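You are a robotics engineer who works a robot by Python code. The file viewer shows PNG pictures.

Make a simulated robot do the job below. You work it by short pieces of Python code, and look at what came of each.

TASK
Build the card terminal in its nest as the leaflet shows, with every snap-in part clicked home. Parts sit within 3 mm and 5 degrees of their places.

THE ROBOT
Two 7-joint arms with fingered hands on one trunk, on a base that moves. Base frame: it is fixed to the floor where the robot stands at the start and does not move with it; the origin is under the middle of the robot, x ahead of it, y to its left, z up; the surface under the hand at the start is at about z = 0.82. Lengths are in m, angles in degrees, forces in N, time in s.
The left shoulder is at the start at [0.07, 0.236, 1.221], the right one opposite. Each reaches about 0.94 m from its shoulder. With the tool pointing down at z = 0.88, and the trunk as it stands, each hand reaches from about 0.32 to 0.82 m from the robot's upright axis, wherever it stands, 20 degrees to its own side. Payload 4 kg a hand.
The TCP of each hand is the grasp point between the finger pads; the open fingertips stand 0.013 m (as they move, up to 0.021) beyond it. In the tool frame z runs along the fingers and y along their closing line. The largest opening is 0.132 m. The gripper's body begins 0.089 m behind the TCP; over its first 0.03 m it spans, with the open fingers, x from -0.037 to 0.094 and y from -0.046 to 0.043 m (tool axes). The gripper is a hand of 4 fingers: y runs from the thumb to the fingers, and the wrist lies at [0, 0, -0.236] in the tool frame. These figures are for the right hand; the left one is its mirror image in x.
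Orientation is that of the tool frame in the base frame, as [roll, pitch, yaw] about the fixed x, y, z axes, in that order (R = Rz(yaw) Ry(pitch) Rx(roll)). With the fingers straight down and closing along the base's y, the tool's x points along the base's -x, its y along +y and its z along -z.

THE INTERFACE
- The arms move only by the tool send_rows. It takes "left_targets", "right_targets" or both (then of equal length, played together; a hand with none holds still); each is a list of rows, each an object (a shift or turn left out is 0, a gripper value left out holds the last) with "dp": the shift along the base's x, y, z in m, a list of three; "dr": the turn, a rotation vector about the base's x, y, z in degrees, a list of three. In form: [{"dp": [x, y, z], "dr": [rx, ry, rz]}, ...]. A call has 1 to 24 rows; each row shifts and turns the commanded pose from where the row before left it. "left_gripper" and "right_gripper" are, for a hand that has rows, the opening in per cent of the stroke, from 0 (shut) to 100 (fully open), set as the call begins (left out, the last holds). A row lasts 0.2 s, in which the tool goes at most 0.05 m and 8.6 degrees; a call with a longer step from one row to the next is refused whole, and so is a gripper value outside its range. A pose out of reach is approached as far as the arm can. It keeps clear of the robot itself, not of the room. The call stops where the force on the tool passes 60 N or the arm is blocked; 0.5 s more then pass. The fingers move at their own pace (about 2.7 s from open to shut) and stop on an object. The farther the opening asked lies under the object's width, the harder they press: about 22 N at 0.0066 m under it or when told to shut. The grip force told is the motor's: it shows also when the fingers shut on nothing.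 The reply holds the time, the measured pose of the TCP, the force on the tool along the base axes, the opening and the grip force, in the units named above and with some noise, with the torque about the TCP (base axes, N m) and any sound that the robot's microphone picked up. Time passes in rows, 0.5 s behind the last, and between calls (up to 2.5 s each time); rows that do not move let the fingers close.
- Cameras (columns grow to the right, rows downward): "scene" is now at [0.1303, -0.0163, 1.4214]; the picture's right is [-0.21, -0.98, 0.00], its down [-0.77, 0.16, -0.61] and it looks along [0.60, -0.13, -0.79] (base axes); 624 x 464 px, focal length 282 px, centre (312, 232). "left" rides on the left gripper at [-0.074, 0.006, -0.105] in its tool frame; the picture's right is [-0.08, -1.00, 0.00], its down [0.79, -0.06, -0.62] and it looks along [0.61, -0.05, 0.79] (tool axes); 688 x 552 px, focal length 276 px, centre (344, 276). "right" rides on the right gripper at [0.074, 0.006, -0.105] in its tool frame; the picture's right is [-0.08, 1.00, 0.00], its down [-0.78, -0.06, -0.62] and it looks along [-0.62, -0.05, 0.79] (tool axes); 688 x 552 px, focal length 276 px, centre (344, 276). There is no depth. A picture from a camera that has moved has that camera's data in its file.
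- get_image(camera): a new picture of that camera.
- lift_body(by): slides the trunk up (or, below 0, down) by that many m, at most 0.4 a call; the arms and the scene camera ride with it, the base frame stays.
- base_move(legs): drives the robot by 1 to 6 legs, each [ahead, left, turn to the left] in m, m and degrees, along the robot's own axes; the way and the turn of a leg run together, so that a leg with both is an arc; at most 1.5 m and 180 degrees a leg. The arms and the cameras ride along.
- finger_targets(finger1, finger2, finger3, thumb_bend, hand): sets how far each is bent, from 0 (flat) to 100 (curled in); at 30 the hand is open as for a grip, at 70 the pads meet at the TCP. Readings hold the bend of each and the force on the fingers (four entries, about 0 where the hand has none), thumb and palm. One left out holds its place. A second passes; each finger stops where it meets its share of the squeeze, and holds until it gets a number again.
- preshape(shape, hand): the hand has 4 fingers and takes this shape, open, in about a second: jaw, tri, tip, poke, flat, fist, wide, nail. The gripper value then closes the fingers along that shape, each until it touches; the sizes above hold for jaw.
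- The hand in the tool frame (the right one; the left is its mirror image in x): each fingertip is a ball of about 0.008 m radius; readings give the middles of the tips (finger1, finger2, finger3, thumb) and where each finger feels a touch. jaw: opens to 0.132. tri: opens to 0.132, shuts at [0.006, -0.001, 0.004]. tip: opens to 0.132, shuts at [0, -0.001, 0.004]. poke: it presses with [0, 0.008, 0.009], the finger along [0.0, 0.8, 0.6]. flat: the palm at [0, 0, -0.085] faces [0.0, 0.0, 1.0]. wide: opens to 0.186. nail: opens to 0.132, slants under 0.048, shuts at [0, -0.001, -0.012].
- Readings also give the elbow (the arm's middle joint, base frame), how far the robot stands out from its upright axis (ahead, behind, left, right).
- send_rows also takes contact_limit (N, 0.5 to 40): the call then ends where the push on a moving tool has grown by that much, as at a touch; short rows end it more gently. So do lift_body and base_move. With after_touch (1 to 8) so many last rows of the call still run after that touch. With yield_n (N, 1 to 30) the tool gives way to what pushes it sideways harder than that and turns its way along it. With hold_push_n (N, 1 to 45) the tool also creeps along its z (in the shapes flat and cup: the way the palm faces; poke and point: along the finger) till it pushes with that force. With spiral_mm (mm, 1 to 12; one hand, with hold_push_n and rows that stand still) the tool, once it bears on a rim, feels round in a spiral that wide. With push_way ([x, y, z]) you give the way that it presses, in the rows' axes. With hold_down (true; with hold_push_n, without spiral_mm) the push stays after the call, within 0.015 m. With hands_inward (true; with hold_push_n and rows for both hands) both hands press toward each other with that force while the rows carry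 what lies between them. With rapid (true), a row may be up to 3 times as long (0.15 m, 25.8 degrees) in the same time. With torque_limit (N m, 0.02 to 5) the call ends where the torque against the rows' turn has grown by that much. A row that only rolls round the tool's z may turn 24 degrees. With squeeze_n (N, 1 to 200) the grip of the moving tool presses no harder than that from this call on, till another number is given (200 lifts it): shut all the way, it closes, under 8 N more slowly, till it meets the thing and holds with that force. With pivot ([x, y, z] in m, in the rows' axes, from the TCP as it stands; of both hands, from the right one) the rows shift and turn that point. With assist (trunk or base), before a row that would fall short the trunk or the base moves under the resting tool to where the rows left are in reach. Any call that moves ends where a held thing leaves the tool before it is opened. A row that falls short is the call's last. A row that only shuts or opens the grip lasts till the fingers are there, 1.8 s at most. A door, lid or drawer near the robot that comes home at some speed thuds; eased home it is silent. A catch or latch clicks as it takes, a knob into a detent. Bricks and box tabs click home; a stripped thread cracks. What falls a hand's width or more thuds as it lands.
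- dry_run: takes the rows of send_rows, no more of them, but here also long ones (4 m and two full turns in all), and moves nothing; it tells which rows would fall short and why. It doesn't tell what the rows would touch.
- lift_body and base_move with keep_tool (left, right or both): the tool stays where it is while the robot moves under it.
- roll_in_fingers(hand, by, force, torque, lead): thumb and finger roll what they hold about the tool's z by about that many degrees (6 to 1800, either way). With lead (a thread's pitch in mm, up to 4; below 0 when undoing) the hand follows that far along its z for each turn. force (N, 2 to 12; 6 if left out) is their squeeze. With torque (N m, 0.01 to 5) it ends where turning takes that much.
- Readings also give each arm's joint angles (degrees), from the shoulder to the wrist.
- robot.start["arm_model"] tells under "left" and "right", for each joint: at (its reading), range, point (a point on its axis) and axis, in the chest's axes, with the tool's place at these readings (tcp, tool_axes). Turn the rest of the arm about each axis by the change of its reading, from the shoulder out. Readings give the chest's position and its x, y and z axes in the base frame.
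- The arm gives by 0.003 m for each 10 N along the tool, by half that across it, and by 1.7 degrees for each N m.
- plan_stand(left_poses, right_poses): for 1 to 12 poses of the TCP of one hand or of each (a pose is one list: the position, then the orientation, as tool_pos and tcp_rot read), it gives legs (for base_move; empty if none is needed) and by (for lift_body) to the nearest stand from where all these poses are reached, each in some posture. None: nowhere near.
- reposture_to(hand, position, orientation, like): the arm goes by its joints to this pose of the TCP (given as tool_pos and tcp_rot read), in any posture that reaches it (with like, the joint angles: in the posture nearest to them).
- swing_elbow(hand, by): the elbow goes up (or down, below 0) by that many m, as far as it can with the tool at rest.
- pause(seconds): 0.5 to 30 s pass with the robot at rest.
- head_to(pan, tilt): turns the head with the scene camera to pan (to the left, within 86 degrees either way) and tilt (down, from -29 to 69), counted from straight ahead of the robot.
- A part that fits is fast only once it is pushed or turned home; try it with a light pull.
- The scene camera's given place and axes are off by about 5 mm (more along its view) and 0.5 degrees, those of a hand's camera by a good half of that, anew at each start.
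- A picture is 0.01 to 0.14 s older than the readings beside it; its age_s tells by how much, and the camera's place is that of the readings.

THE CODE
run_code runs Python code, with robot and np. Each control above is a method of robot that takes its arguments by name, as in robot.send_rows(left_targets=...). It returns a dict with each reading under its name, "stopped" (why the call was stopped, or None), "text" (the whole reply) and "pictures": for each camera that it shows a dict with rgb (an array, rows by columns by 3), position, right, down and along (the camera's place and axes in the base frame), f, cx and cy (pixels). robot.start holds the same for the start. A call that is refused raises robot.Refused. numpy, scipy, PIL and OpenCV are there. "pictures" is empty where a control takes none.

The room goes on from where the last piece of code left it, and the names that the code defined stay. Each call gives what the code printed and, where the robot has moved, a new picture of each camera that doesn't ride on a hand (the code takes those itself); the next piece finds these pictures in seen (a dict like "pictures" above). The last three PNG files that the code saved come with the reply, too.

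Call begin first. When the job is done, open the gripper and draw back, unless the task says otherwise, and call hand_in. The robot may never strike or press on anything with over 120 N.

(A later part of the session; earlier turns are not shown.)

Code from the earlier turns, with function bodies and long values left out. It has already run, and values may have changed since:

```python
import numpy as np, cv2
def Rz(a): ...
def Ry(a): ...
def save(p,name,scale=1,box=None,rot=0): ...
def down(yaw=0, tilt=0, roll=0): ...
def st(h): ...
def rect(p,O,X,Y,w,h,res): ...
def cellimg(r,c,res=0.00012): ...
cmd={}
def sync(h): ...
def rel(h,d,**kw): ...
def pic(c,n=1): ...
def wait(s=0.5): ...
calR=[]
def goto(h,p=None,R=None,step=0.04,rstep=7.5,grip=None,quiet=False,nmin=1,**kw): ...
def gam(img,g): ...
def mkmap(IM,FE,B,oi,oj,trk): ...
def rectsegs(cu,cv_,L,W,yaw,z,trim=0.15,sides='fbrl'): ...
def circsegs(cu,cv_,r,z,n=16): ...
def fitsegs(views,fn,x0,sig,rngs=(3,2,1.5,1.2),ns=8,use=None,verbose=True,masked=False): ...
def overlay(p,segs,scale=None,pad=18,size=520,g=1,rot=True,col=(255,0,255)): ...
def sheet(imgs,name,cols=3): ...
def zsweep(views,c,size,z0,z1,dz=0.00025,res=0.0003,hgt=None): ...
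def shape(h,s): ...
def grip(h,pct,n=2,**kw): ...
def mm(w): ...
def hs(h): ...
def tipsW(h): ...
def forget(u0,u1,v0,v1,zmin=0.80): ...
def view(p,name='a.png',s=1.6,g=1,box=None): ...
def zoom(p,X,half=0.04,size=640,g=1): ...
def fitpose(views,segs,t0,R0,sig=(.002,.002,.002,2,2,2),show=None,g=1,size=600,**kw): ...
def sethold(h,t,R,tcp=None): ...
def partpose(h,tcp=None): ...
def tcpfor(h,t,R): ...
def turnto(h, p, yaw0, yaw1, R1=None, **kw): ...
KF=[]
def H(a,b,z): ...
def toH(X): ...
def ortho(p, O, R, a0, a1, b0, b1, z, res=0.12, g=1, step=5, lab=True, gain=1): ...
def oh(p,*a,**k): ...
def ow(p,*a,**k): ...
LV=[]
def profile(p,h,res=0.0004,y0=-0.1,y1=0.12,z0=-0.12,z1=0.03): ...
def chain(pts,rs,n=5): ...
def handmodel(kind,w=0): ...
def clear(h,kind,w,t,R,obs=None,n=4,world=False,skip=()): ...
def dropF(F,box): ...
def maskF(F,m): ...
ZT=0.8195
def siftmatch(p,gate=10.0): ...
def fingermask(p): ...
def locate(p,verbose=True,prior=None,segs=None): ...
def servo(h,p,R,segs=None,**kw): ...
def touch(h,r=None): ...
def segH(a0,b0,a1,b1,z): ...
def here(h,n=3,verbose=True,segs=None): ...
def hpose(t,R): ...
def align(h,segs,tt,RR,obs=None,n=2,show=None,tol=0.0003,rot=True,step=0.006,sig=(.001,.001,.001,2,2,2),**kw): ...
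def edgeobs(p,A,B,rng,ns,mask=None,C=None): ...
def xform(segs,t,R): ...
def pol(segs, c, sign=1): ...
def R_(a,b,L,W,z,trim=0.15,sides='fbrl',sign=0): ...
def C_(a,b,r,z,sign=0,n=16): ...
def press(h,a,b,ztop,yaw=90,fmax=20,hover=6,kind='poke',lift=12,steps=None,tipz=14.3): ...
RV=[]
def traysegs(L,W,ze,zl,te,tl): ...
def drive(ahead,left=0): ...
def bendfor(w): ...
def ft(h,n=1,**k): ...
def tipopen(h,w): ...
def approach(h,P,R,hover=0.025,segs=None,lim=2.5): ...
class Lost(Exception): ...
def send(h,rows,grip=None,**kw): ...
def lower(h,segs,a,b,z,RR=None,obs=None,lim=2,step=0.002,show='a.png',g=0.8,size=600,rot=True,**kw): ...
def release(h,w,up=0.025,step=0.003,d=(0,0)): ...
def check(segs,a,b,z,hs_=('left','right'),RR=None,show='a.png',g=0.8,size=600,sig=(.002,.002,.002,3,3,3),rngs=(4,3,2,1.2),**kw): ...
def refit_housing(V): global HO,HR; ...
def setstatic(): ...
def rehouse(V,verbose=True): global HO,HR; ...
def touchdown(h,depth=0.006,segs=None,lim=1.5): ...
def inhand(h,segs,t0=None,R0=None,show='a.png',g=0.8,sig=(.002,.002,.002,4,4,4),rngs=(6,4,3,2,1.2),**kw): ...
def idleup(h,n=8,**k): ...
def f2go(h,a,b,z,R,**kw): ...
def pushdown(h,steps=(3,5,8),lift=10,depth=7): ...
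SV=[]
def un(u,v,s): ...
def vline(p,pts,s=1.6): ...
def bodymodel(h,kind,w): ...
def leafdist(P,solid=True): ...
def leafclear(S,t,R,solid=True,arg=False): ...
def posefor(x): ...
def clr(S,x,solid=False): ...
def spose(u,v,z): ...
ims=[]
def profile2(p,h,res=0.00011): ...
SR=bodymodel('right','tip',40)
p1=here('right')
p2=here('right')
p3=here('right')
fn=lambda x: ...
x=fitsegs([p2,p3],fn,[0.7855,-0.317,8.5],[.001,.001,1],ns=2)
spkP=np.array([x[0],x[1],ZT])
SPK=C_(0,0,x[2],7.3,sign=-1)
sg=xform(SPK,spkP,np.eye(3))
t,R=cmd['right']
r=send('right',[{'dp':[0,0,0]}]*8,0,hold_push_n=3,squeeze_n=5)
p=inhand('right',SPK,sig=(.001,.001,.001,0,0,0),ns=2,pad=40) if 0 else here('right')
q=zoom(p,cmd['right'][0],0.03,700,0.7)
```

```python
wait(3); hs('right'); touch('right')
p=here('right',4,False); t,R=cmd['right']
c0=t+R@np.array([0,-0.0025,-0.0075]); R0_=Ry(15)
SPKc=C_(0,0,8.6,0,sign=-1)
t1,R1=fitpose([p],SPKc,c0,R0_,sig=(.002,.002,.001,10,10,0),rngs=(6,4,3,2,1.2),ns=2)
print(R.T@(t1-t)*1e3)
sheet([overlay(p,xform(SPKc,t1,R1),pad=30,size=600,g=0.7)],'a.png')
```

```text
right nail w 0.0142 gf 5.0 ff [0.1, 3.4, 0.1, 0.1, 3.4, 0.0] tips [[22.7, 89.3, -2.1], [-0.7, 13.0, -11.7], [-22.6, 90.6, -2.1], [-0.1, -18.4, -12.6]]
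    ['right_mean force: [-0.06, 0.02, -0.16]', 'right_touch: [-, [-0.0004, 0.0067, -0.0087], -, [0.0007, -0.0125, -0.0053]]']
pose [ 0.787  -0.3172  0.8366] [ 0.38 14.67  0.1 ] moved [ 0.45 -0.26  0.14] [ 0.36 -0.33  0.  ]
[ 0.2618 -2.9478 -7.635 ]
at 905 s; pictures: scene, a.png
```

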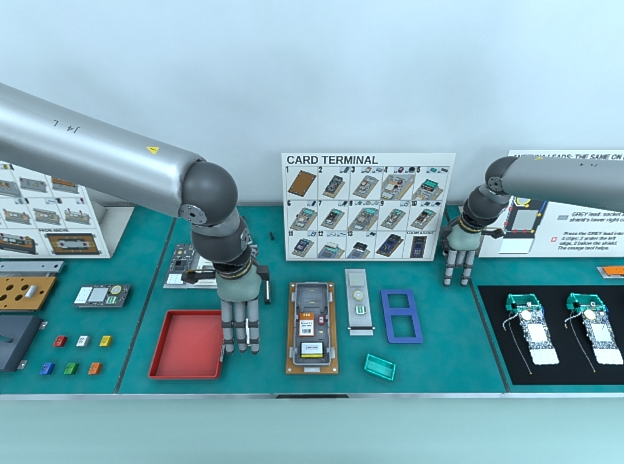

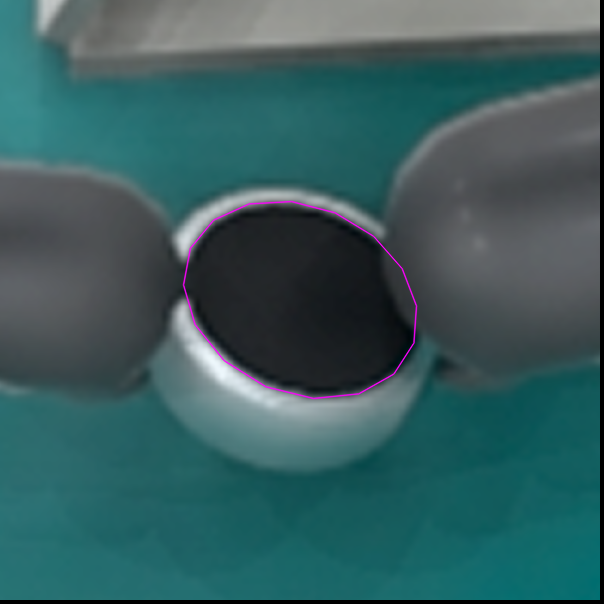

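```python
import inspect, glob
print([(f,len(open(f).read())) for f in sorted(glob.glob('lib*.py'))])
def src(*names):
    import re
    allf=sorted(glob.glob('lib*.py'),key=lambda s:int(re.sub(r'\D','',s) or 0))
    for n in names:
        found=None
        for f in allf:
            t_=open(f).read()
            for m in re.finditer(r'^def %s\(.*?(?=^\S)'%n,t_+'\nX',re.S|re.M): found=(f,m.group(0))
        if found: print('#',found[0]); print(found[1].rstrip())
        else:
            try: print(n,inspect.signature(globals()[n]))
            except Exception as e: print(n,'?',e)
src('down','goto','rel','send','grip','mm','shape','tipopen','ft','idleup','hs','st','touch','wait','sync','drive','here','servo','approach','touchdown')
```

```text
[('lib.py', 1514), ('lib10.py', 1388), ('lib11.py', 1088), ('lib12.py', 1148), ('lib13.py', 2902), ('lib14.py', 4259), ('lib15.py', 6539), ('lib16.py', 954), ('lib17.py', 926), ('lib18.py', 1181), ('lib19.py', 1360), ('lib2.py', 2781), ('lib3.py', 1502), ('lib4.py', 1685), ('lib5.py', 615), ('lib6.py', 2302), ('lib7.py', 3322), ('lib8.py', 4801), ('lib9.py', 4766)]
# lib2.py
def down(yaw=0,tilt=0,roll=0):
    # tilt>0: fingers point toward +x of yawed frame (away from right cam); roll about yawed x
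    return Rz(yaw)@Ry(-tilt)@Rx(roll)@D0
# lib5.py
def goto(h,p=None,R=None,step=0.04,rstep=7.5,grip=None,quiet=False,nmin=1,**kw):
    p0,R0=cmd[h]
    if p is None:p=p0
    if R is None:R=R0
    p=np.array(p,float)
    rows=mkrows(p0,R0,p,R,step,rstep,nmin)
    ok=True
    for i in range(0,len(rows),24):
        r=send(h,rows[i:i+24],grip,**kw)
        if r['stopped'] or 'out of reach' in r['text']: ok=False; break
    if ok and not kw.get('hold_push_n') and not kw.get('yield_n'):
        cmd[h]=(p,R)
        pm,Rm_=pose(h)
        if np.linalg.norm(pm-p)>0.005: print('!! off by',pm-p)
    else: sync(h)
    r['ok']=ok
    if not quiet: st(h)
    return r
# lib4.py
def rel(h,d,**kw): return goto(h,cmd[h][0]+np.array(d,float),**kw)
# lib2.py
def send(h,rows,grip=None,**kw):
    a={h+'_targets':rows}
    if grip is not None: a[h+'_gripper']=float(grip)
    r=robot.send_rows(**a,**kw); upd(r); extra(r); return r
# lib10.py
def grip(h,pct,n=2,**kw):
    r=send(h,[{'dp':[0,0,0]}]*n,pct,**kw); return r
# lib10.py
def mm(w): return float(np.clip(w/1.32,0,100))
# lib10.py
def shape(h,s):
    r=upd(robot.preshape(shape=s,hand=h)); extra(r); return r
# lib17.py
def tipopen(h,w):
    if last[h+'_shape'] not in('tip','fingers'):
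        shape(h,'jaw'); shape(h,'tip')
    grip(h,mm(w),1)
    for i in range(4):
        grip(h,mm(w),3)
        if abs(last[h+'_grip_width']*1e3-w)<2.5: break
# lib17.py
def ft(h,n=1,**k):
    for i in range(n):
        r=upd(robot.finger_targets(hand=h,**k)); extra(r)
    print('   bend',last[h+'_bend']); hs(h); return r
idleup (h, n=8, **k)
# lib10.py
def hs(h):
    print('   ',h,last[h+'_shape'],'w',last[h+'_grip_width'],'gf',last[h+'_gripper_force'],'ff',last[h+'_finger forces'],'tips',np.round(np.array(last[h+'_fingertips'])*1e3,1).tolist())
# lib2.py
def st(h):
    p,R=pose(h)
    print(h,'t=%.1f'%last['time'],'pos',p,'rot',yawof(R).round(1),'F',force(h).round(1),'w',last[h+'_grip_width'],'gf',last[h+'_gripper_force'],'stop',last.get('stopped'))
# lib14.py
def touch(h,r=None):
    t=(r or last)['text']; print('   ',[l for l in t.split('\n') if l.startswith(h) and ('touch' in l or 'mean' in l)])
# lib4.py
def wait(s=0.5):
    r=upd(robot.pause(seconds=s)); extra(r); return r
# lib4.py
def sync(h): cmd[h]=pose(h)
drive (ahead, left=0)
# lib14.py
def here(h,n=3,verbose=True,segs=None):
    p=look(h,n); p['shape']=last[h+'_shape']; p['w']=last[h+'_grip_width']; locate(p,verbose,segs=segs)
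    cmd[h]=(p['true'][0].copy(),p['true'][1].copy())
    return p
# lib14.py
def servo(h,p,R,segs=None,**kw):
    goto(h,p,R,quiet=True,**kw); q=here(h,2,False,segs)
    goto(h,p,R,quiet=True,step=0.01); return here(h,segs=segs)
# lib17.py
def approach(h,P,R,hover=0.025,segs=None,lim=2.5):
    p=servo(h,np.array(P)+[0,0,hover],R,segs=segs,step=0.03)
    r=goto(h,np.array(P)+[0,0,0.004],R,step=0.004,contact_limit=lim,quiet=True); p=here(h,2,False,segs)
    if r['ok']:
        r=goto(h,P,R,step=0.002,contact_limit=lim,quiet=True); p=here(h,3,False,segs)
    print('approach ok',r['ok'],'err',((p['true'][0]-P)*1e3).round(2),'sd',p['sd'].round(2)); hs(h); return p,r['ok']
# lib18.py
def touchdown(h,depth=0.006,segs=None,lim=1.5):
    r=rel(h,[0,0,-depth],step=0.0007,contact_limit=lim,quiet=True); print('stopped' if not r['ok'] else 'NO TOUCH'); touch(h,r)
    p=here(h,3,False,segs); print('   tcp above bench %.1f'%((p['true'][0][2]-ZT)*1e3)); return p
at 905 s; pictures: none, as the robot has not moved
```

```python
pr=pic('right',3); pl=pic('left',2); ps=pic('scene',2)
st('right'); hs('right'); st('left'); hs('left')
view(pr,'a.png',1.5,0.8); view(ps,'b.png',1.8)
sheet([cellimg(0,3),cellimg(0,4),cellimg(1,0)],'c.png',3)
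```

```text
right t=904.6 pos [ 0.7839 -0.3159  0.8291] rot [-0.2  0.  89.9] F [-0.3 -0.6 -0.2] w 0.0142 gf 4.9 stop None
    right nail w 0.0142 gf 4.9 ff [0.1, 3.6, 0.1, 0.1, 3.4, 0.1] tips [[22.7, 89.3, -2.1], [-0.7, 13.0, -11.7], [-22.6, 90.6, -2.1], [-0.1, -18.4, -12.6]]
left t=904.6 pos [0.5999 0.197  0.9711] rot [ 0.3 -0.1 90.2] F [-0.9 -0.7 -0.8] w 0.1846 gf 0.0 stop None
    left wide w 0.1846 gf 0.0 ff [0.0, 0.0, 0.1, 0.1, 0.0, 0.1] tips [[-22.5, 102.1, -13.4], [-0.2, 99.1, -10.7], [23.1, 102.0, -11.6], [0.0, -101.9, -15.8]]
at 905 s; pictures: a.png, b.png
```

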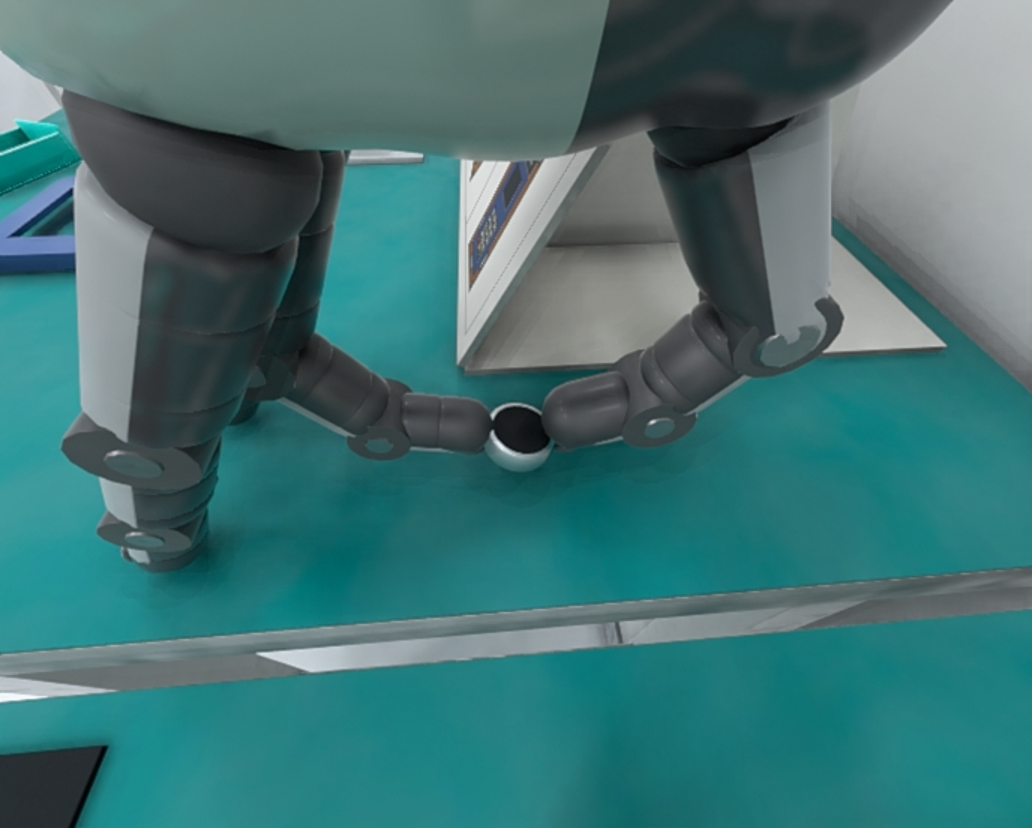

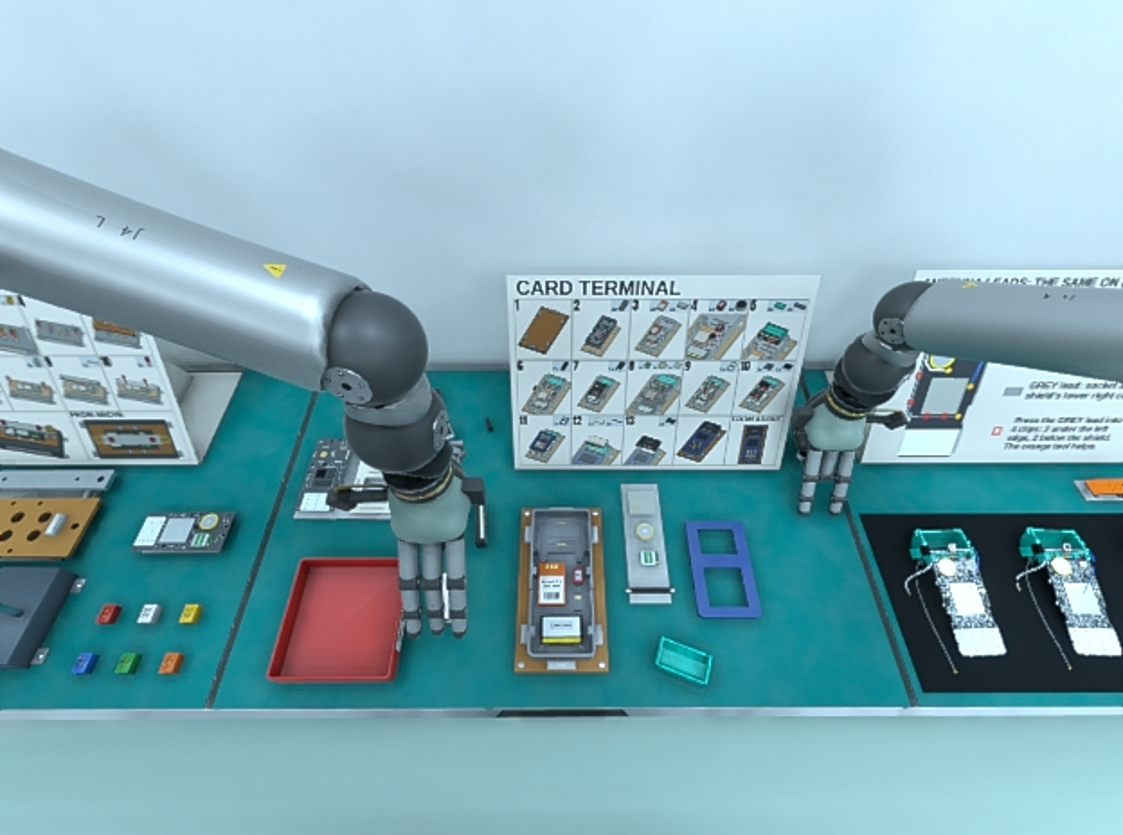

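```python
im=[cellimg(0,3),cellimg(0,4),cellimg(1,0)]
print([i.shape for i in im])
sheet(im[:2],'a.png',2); save(im[2],'b.png')
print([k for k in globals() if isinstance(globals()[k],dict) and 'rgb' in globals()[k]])
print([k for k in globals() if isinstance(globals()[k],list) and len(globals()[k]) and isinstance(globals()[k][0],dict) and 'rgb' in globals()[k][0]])
```

```text
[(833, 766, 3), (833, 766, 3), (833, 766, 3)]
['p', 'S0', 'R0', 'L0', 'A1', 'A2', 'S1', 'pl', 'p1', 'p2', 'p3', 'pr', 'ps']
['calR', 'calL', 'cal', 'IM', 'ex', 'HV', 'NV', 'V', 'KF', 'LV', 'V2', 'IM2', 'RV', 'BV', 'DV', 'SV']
at 905 s; pictures: a.png, b.png
```

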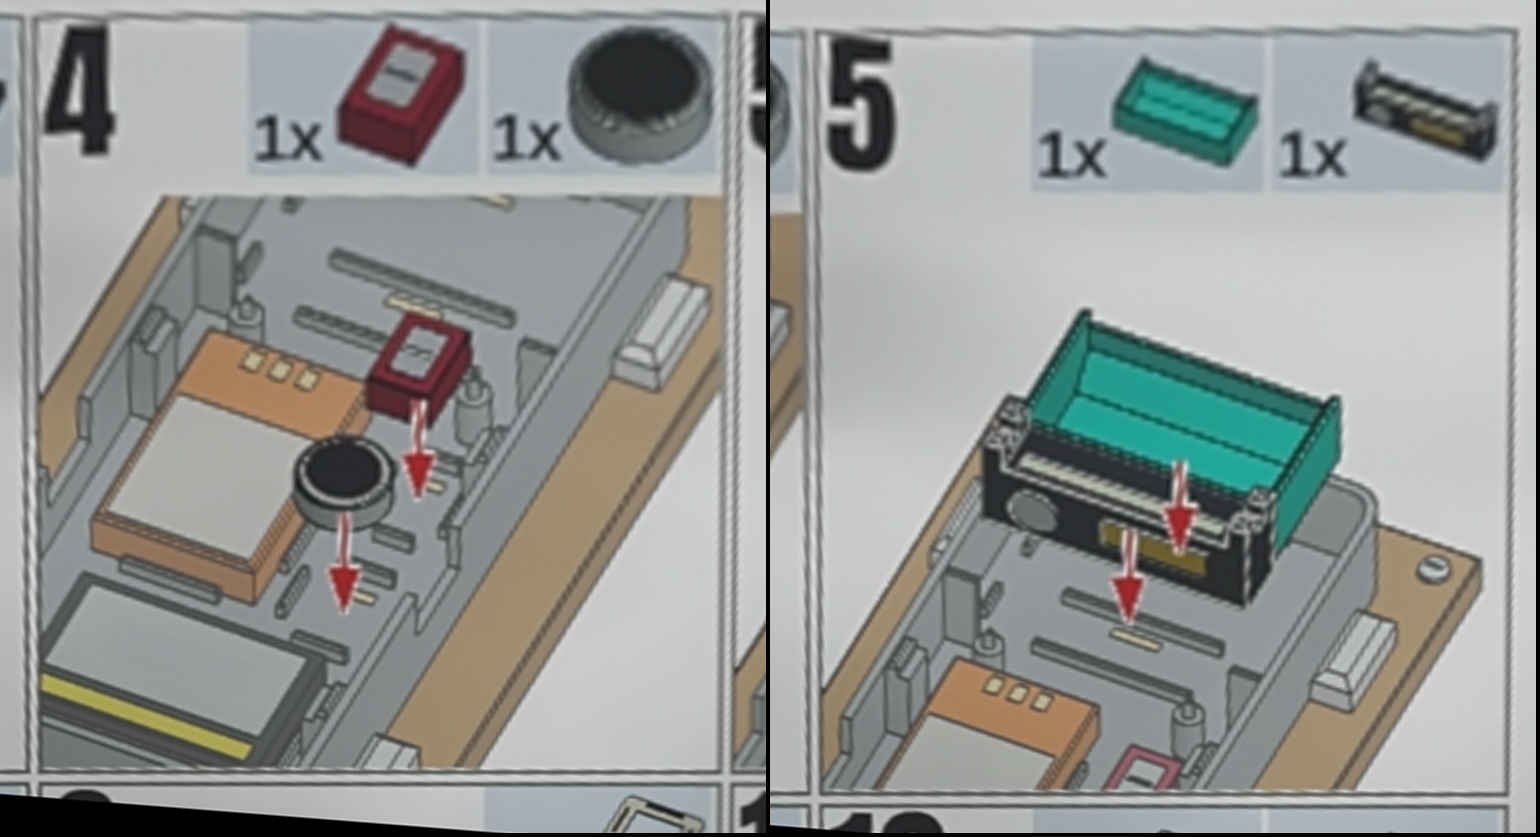

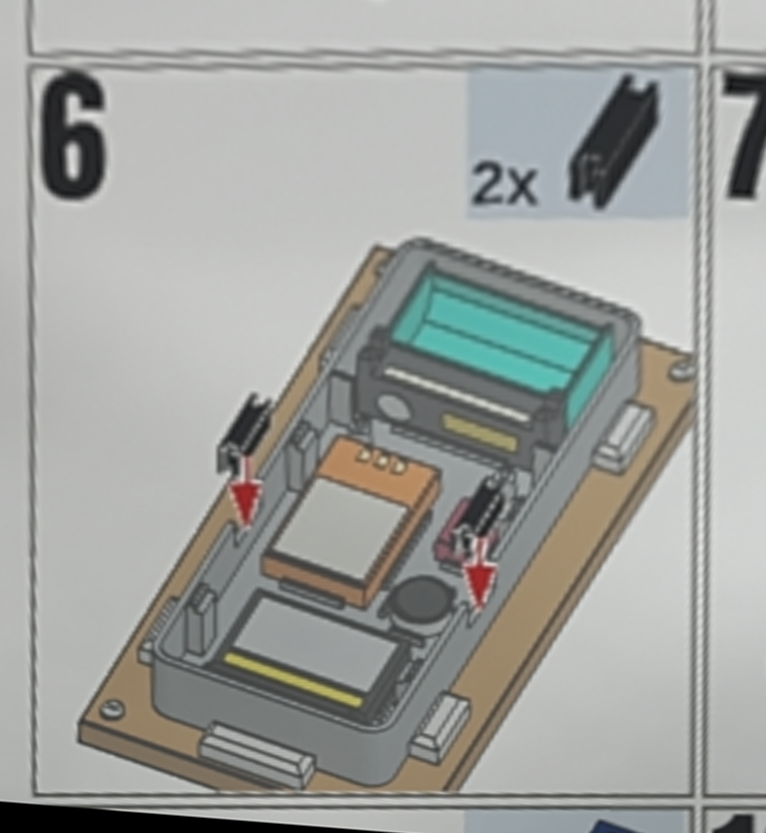

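```python
r=rel('right',[-0.045,0,0.004],step=0.008,contact_limit=4); hs('right')
r=rel('right',[-0.03,0.03,0.014],step=0.008,contact_limit=4); hs('right')
p=here('right',3)
view(p,'a.png',1.5,0.8)
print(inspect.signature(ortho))
best=sorted([(np.linalg.norm(q['position']-np.array([0.611,-0.156,0.95])),i,n) for n,L_ in dict(KF=KF,RV=RV,LV=LV,SV=SV,calR=calR).items() for i,q in enumerate(L_)])[:8]; print(best)
```

```text
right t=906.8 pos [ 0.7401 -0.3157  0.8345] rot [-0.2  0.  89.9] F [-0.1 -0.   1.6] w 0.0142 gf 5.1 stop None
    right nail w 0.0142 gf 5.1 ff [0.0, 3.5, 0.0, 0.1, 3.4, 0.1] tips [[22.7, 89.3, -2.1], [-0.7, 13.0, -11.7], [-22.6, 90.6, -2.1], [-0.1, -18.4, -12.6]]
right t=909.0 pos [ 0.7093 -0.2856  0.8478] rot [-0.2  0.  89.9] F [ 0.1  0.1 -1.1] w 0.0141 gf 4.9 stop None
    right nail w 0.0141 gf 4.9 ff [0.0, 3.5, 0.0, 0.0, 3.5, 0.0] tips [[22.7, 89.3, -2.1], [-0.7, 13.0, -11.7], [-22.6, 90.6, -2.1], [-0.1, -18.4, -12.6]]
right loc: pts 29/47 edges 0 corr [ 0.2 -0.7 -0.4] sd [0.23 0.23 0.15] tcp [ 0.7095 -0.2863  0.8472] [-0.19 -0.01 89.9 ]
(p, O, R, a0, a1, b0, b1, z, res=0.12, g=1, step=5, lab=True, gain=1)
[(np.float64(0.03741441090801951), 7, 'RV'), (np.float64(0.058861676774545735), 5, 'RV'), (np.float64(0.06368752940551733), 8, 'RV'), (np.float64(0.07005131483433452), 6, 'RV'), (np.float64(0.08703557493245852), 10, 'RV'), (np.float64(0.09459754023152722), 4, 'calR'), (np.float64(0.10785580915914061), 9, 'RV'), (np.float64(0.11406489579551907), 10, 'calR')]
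at 910 s; pictures: scene, a.png
```

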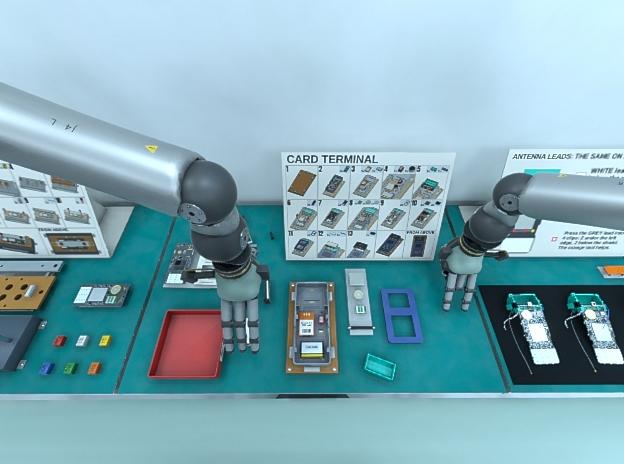

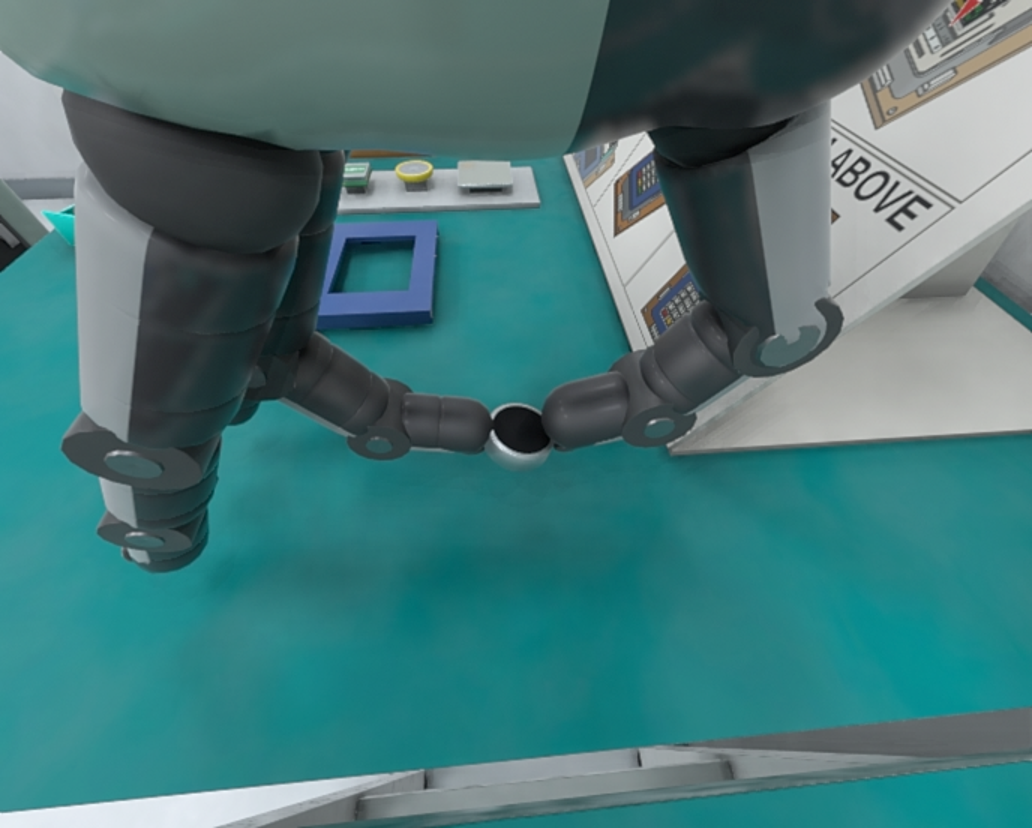

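```python
r=goto('right',[0.670,-0.225,0.850],step=0.01,contact_limit=4); hs('right')
p=here('right',3)
view(p,'a.png',1.5,0.8)
sheet([ow(q,530,700,-215,-100,827.8,res=0.2,g=0.8,step=10) for q in (p,RV[7],RV[8])],'b.png',3)
```

```text
right t=913.0 pos [ 0.6712 -0.2255  0.85  ] rot [-0.2  0.  89.9] F [ 0.3  1.1 -0.2] w 0.0141 gf 4.6 stop None
    right nail w 0.0141 gf 4.6 ff [0.0, 3.5, 0.1, 0.0, 3.6, 0.0] tips [[22.7, 89.3, -2.1], [-0.7, 13.0, -11.7], [-22.6, 90.6, -2.1], [-0.1, -18.4, -12.6]]
right loc: pts 18/27 edges 0 corr [-0.6  0.6  0.2] sd [0.31 0.25 0.24] tcp [ 0.6707 -0.2243  0.8503] [-0.2   0.   89.91]
at 913 s; pictures: scene, a.png, b.png
```

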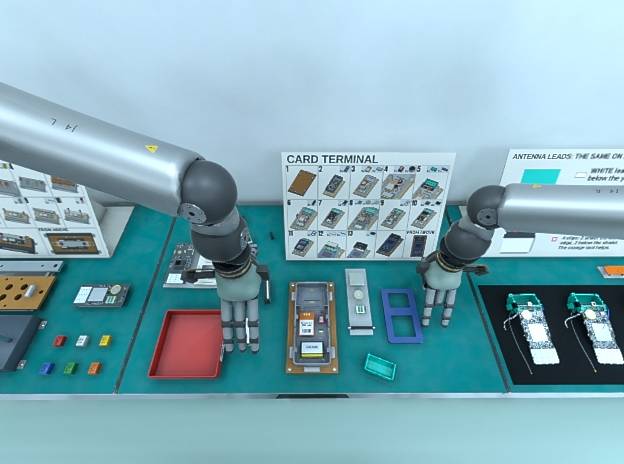

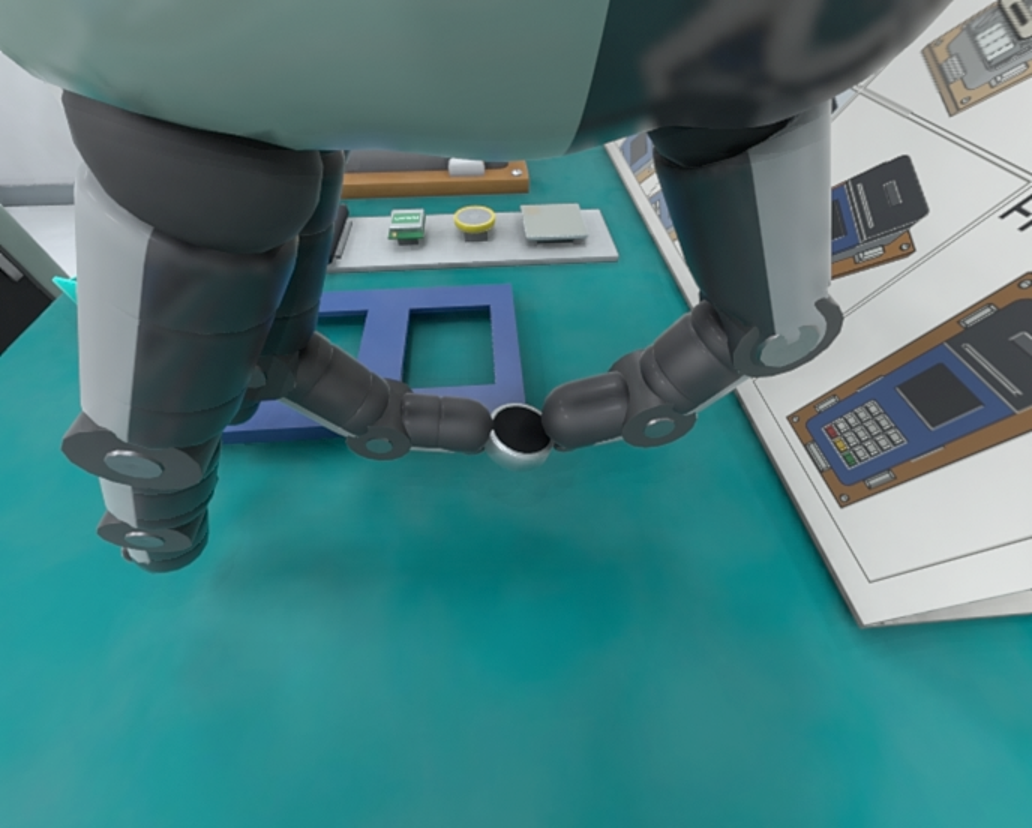

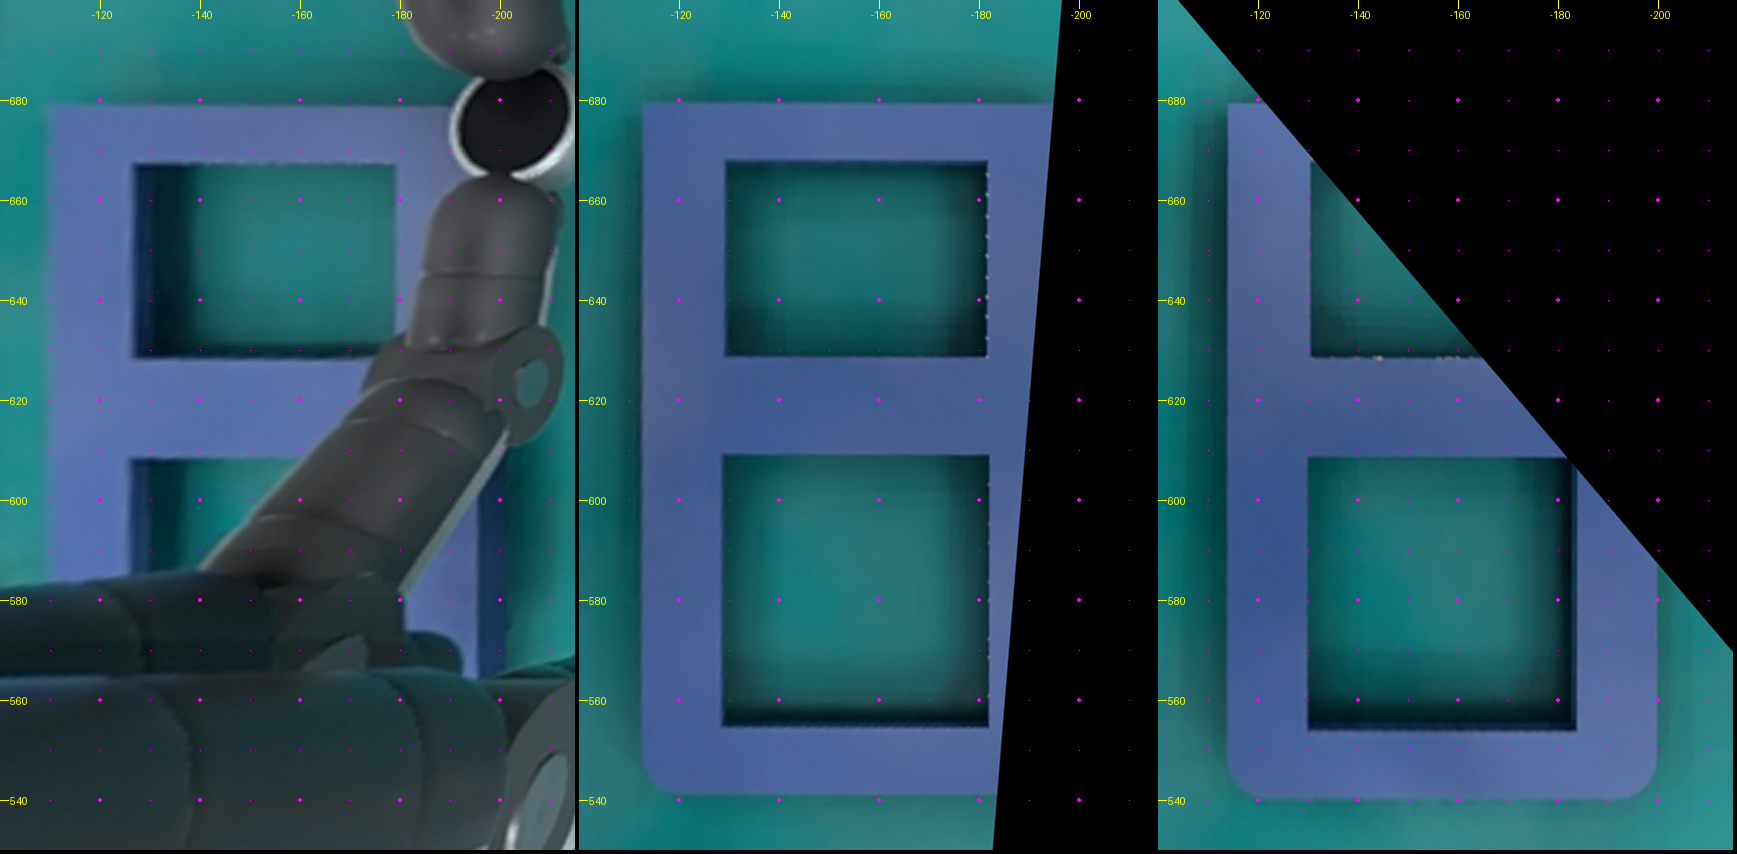

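```python
def coverfn(x):
    u,v,yaw,z,w1,l1,w2,l2,c1,c2,L,W=x
    R=Rz(yaw); P=lambda a:np.array([u,v,0])+R@np.array([a,0,0])
    s=rectsegs(*P(c1)[:2],l1,w1,yaw,z)+rectsegs(*P(c2)[:2],l2,w2,yaw,z)+rectsegs(u,v,L,W,yaw,z,0.2)
    return s
VV=[p,RV[7],RV[8],RV[5],RV[6]]
x=fitsegs(VV,coverfn,[0.6105,-0.157,0,0.830,0.052,0.039,0.053,0.054,0.0375,-0.0285,0.137,0.084],[.002,.002,1,.003]+[.002]*8,rngs=(4,3,2,1.2))
COVx=x
sheet([overlay(q,coverfn(x),g=0.8,size=600) for q in VV],'a.png',3)
```

```text
fit [ 0.6103  -0.15583  0.20051  0.8303   0.05161  0.03868  0.05375  0.05384  0.03753 -0.02803  0.13626  0.08444] sd [0.00004 0.00002 0.03362 0.00005 0.00006 0.00007 0.00008 0.00007 0.00006 0.00005 0.0001  0.00009] med|r| 0.23 n=257
at 913 s; pictures: a.png
```

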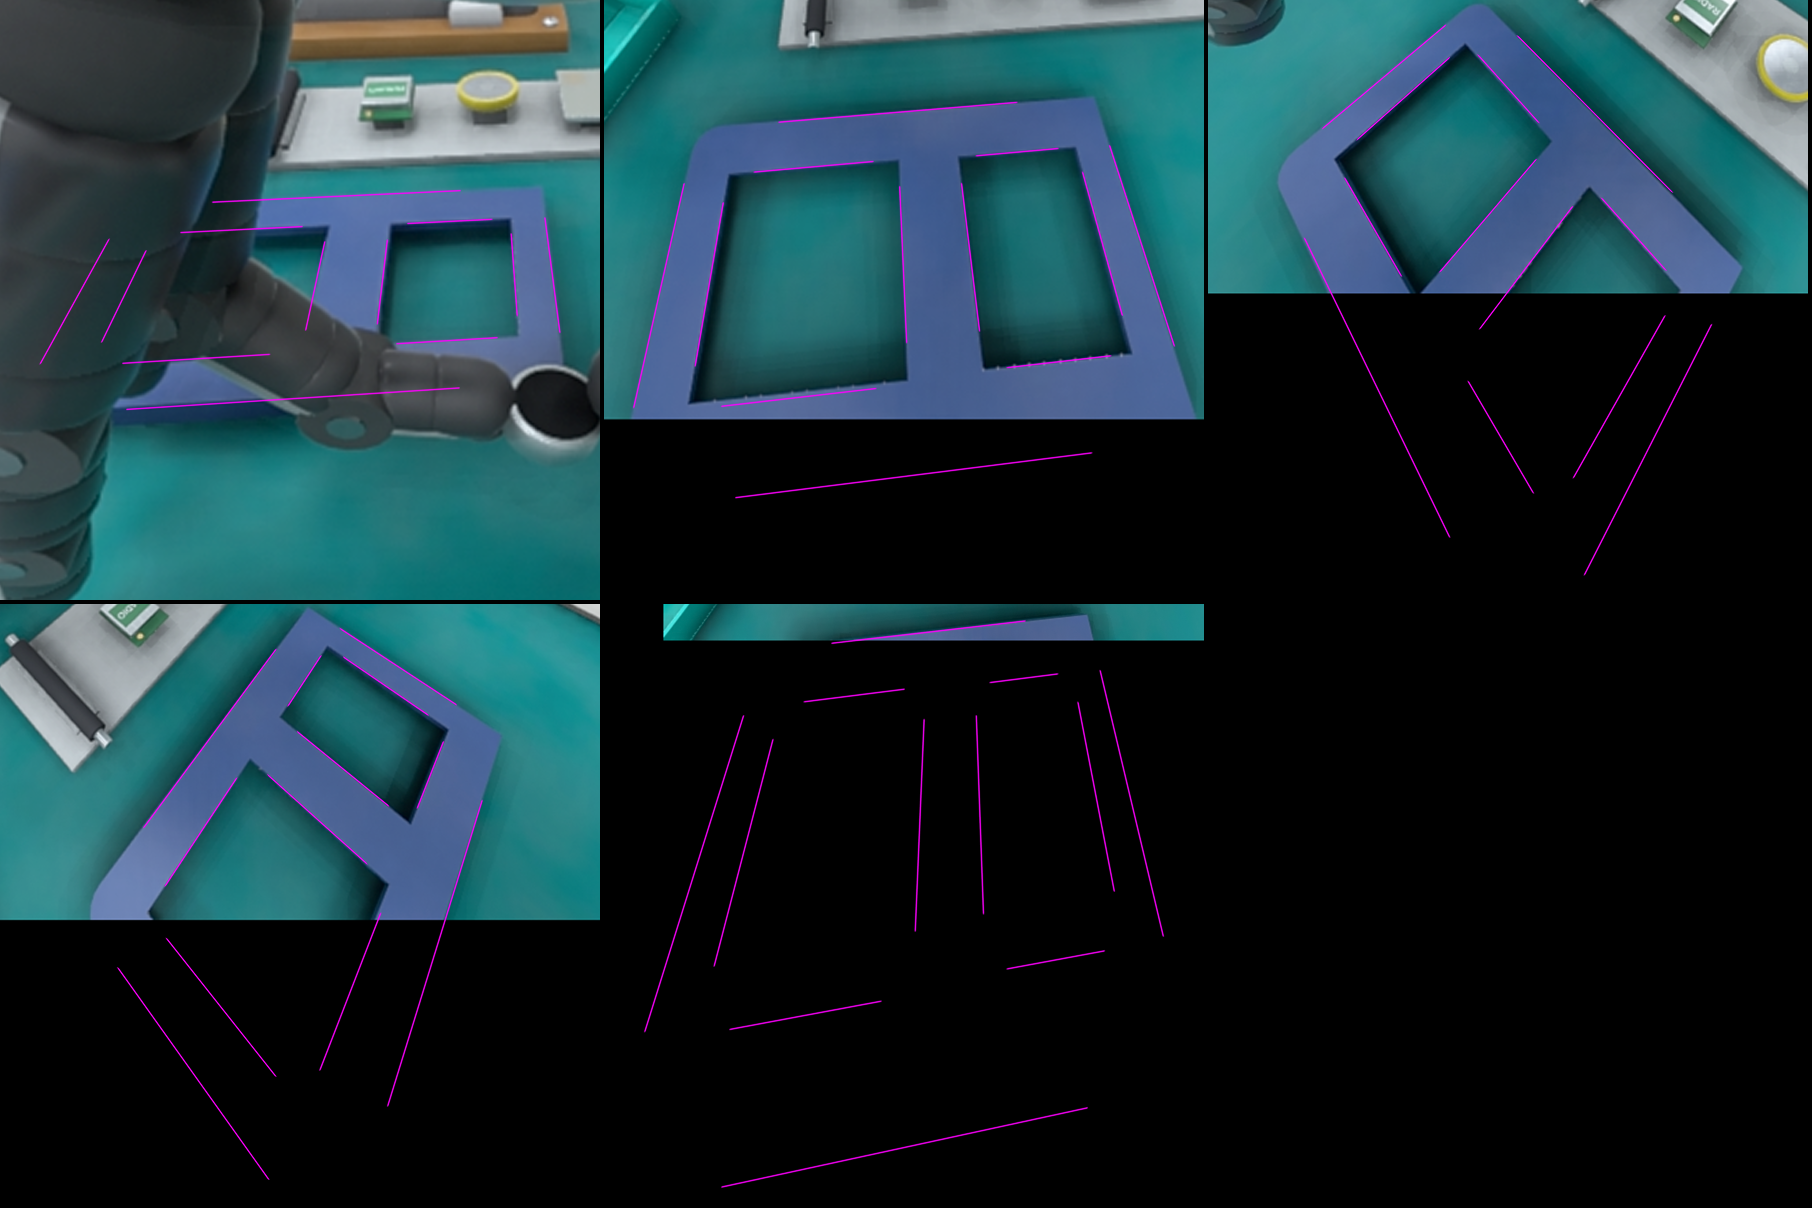

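```python
R=down(90)
r=goto('right',[0.6167,-0.158,0.850],R,step=0.01,contact_limit=4); hs('right')
p=here('right',3)
r=goto('right',[0.6167,-0.158,0.838],R,step=0.003,contact_limit=2); p=here('right',3)
r=goto('right',[0.6167,-0.158,0.8345],R,step=0.001,contact_limit=1.5); p=here('right',3); hs('right')
save(zoom(p,[0.6188,-0.158,0.835],0.035,900,0.7),'a.png')
```

```text
right t=917.9 pos [ 0.6167 -0.1589  0.8496] rot [-0.2  0.  89.9] F [ 0.4 -0.6  0.2] w 0.0141 gf 4.9 stop None
    right nail w 0.0141 gf 4.9 ff [0.0, 3.4, 0.0, 0.0, 3.7, 0.0] tips [[22.7, 89.3, -2.1], [-0.7, 13.0, -11.7], [-22.6, 90.6, -2.1], [-0.1, -18.4, -12.6]]
right loc: pts 48/66 edges 9 corr [-0.6  0.5 -0.1] sd [0.28 0.22 0.19] tcp [ 0.6162 -0.1585  0.8494] [-0.2   0.01 89.92]
right t=919.5 pos [ 0.6169 -0.1584  0.8377] rot [-0.1  0.  89.9] F [-0.3  0.  -0.4] w 0.0141 gf 5.8 stop None
right loc: pts 40/52 edges 9 corr [-0.   0.5  0.5] sd [0.39 0.35 0.23] tcp [ 0.6169 -0.1579  0.8384] [-0.2  -0.   89.91]
right t=921.1 pos [ 0.6169 -0.1579  0.8343] rot [ 0.4  0.  89.9] F [ 0.6 -0.1 -0.6] w 0.0141 gf 5.5 stop None
right loc: pts 30/45 edges 7 corr [0.2 0.3 0.7] sd [0.45 0.42 0.26] tcp [ 0.617  -0.1575  0.8349] [ 0.38  0.   89.91]
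    right nail w 0.0141 gf 4.8 ff [0.0, 3.5, 0.1, 0.0, 3.6, 0.0] tips [[22.7, 89.3, -2.1], [-0.7, 13.0, -11.7], [-22.6, 90.6, -2.1], [-0.1, -18.4, -12.6]]
at 922 s; pictures: scene, a.png
```

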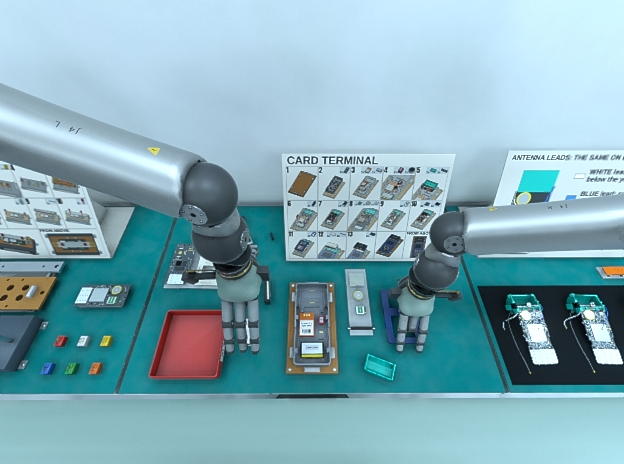

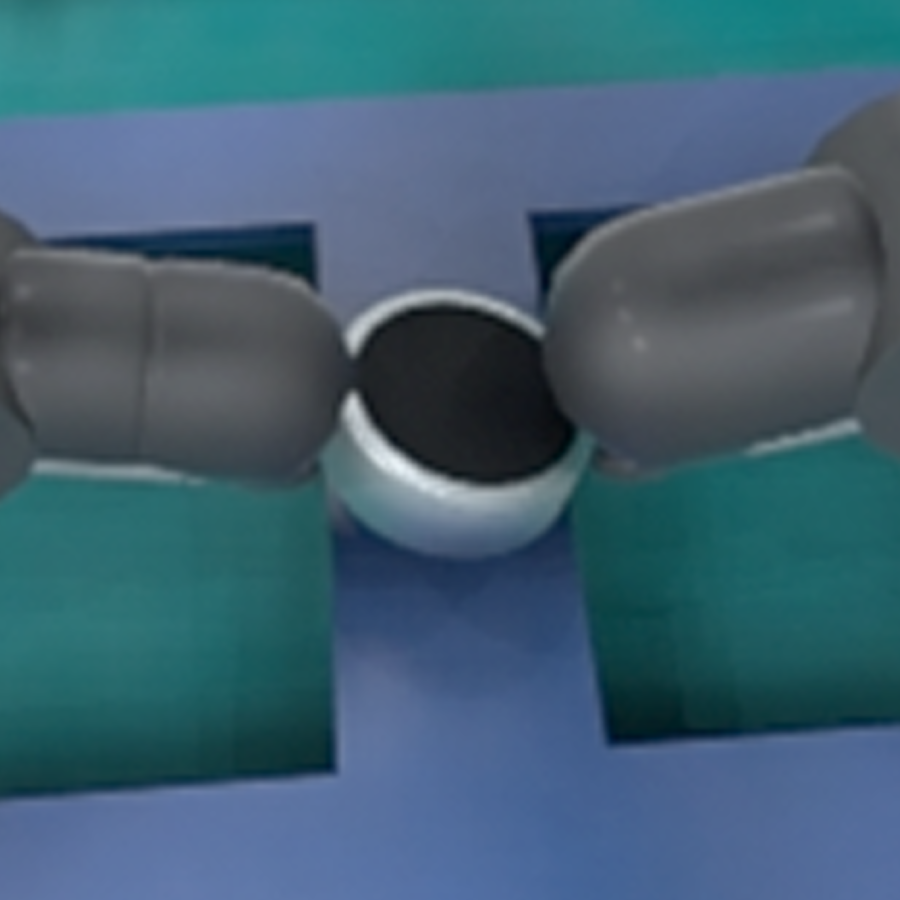

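```python
r=goto('right',[0.6167,-0.158,0.8290],R,step=0.0007,contact_limit=1.5); touch('right',r); p=here('right',3); hs('right')
save(zoom(p,[0.6188,-0.158,0.835],0.035,900,0.7),'a.png')
```

```text
>> stopped in row 5 (right hand): the force on the tool changed by as much as was asked; the commanded pose now lies on the row's line, as far along as the tool got
right t=923.0 pos [ 0.6167 -0.1595  0.8338] rot [ 0.4  0.  89.9] F [-0.3 -0.3  0.8] w 0.0127 gf 4.8 stop stopped in row 5 (right hand): the force on the tool changed by as much as was asked; the commanded pose now lies on the row's line, as far along as the tool got
    ['right_touch: [-, [0.0001, 0.0057, -0.0078], -, [0.0015, -0.0123, -0.0038]]']
right loc: pts 32/45 edges 7 corr [-0.4  0.4 -0.7] sd [0.49 0.45 0.27] tcp [ 0.6164 -0.1589  0.8332] [ 0.39  0.01 89.91]
    right nail w 0.0127 gf 4.9 ff [0.0, 4.3, 0.0, 0.0, 4.4, 0.0] tips [[22.8, 82.9, 1.2], [0.4, 11.4, -11.6], [-22.6, 90.6, -2.1], [0.2, -18.1, -11.9]]
at 924 s; pictures: scene, a.png
```

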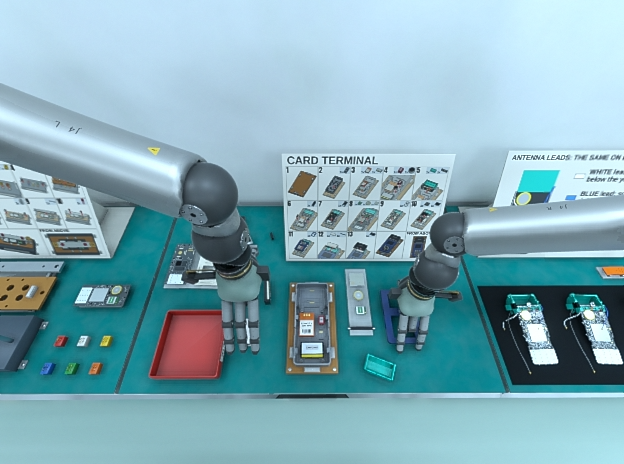

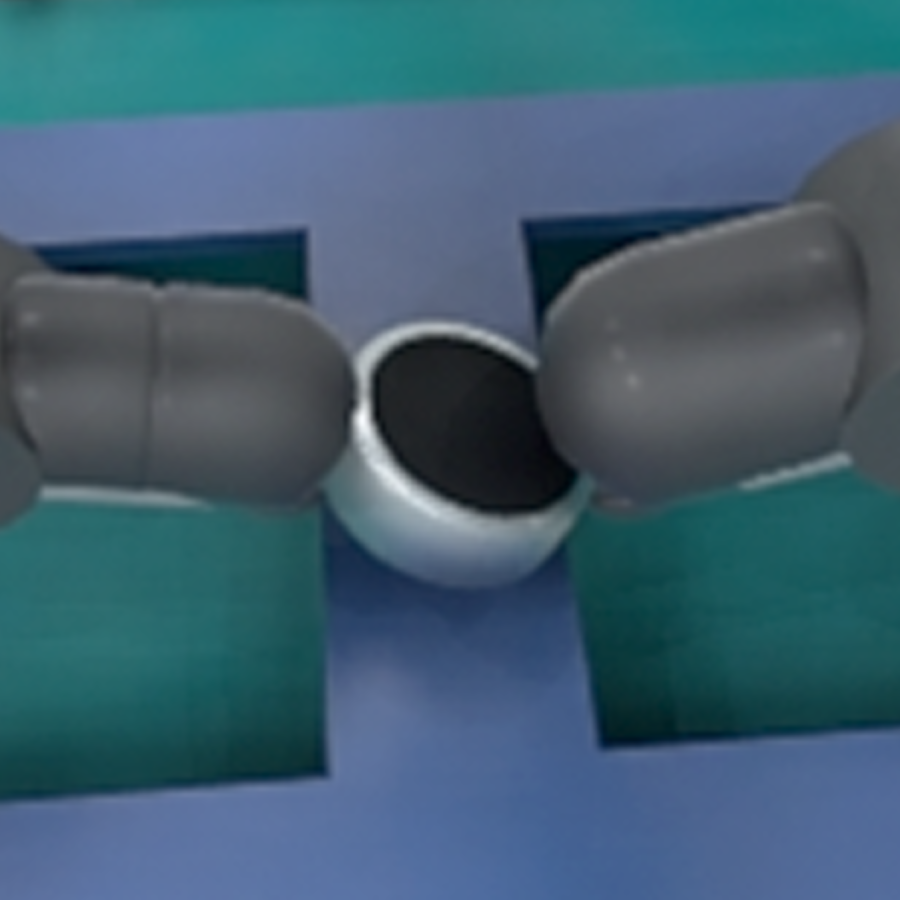

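```python
r=grip('right',mm(26),4); hs('right')
p=here('right',3)
save(zoom(p,[0.6188,-0.158,0.835],0.035,900,0.7),'a.png')
```

```text
right nail w 0.0258 gf 0.1 ff [0.0, 0.0, 0.0, 0.1, 0.1, 0.0] tips [[23.1, 102.3, -12.5], [-0.3, 20.1, -11.0], [-22.9, 102.4, -12.1], [-0.2, -22.7, -12.9]]
right loc: pts 30/43 edges 9 corr [-0.5  0.4 -0.6] sd [0.43 0.38 0.24] tcp [ 0.6164 -0.1589  0.8333] [ 0.39  0.01 89.92]
at 926 s; pictures: scene, a.png
```

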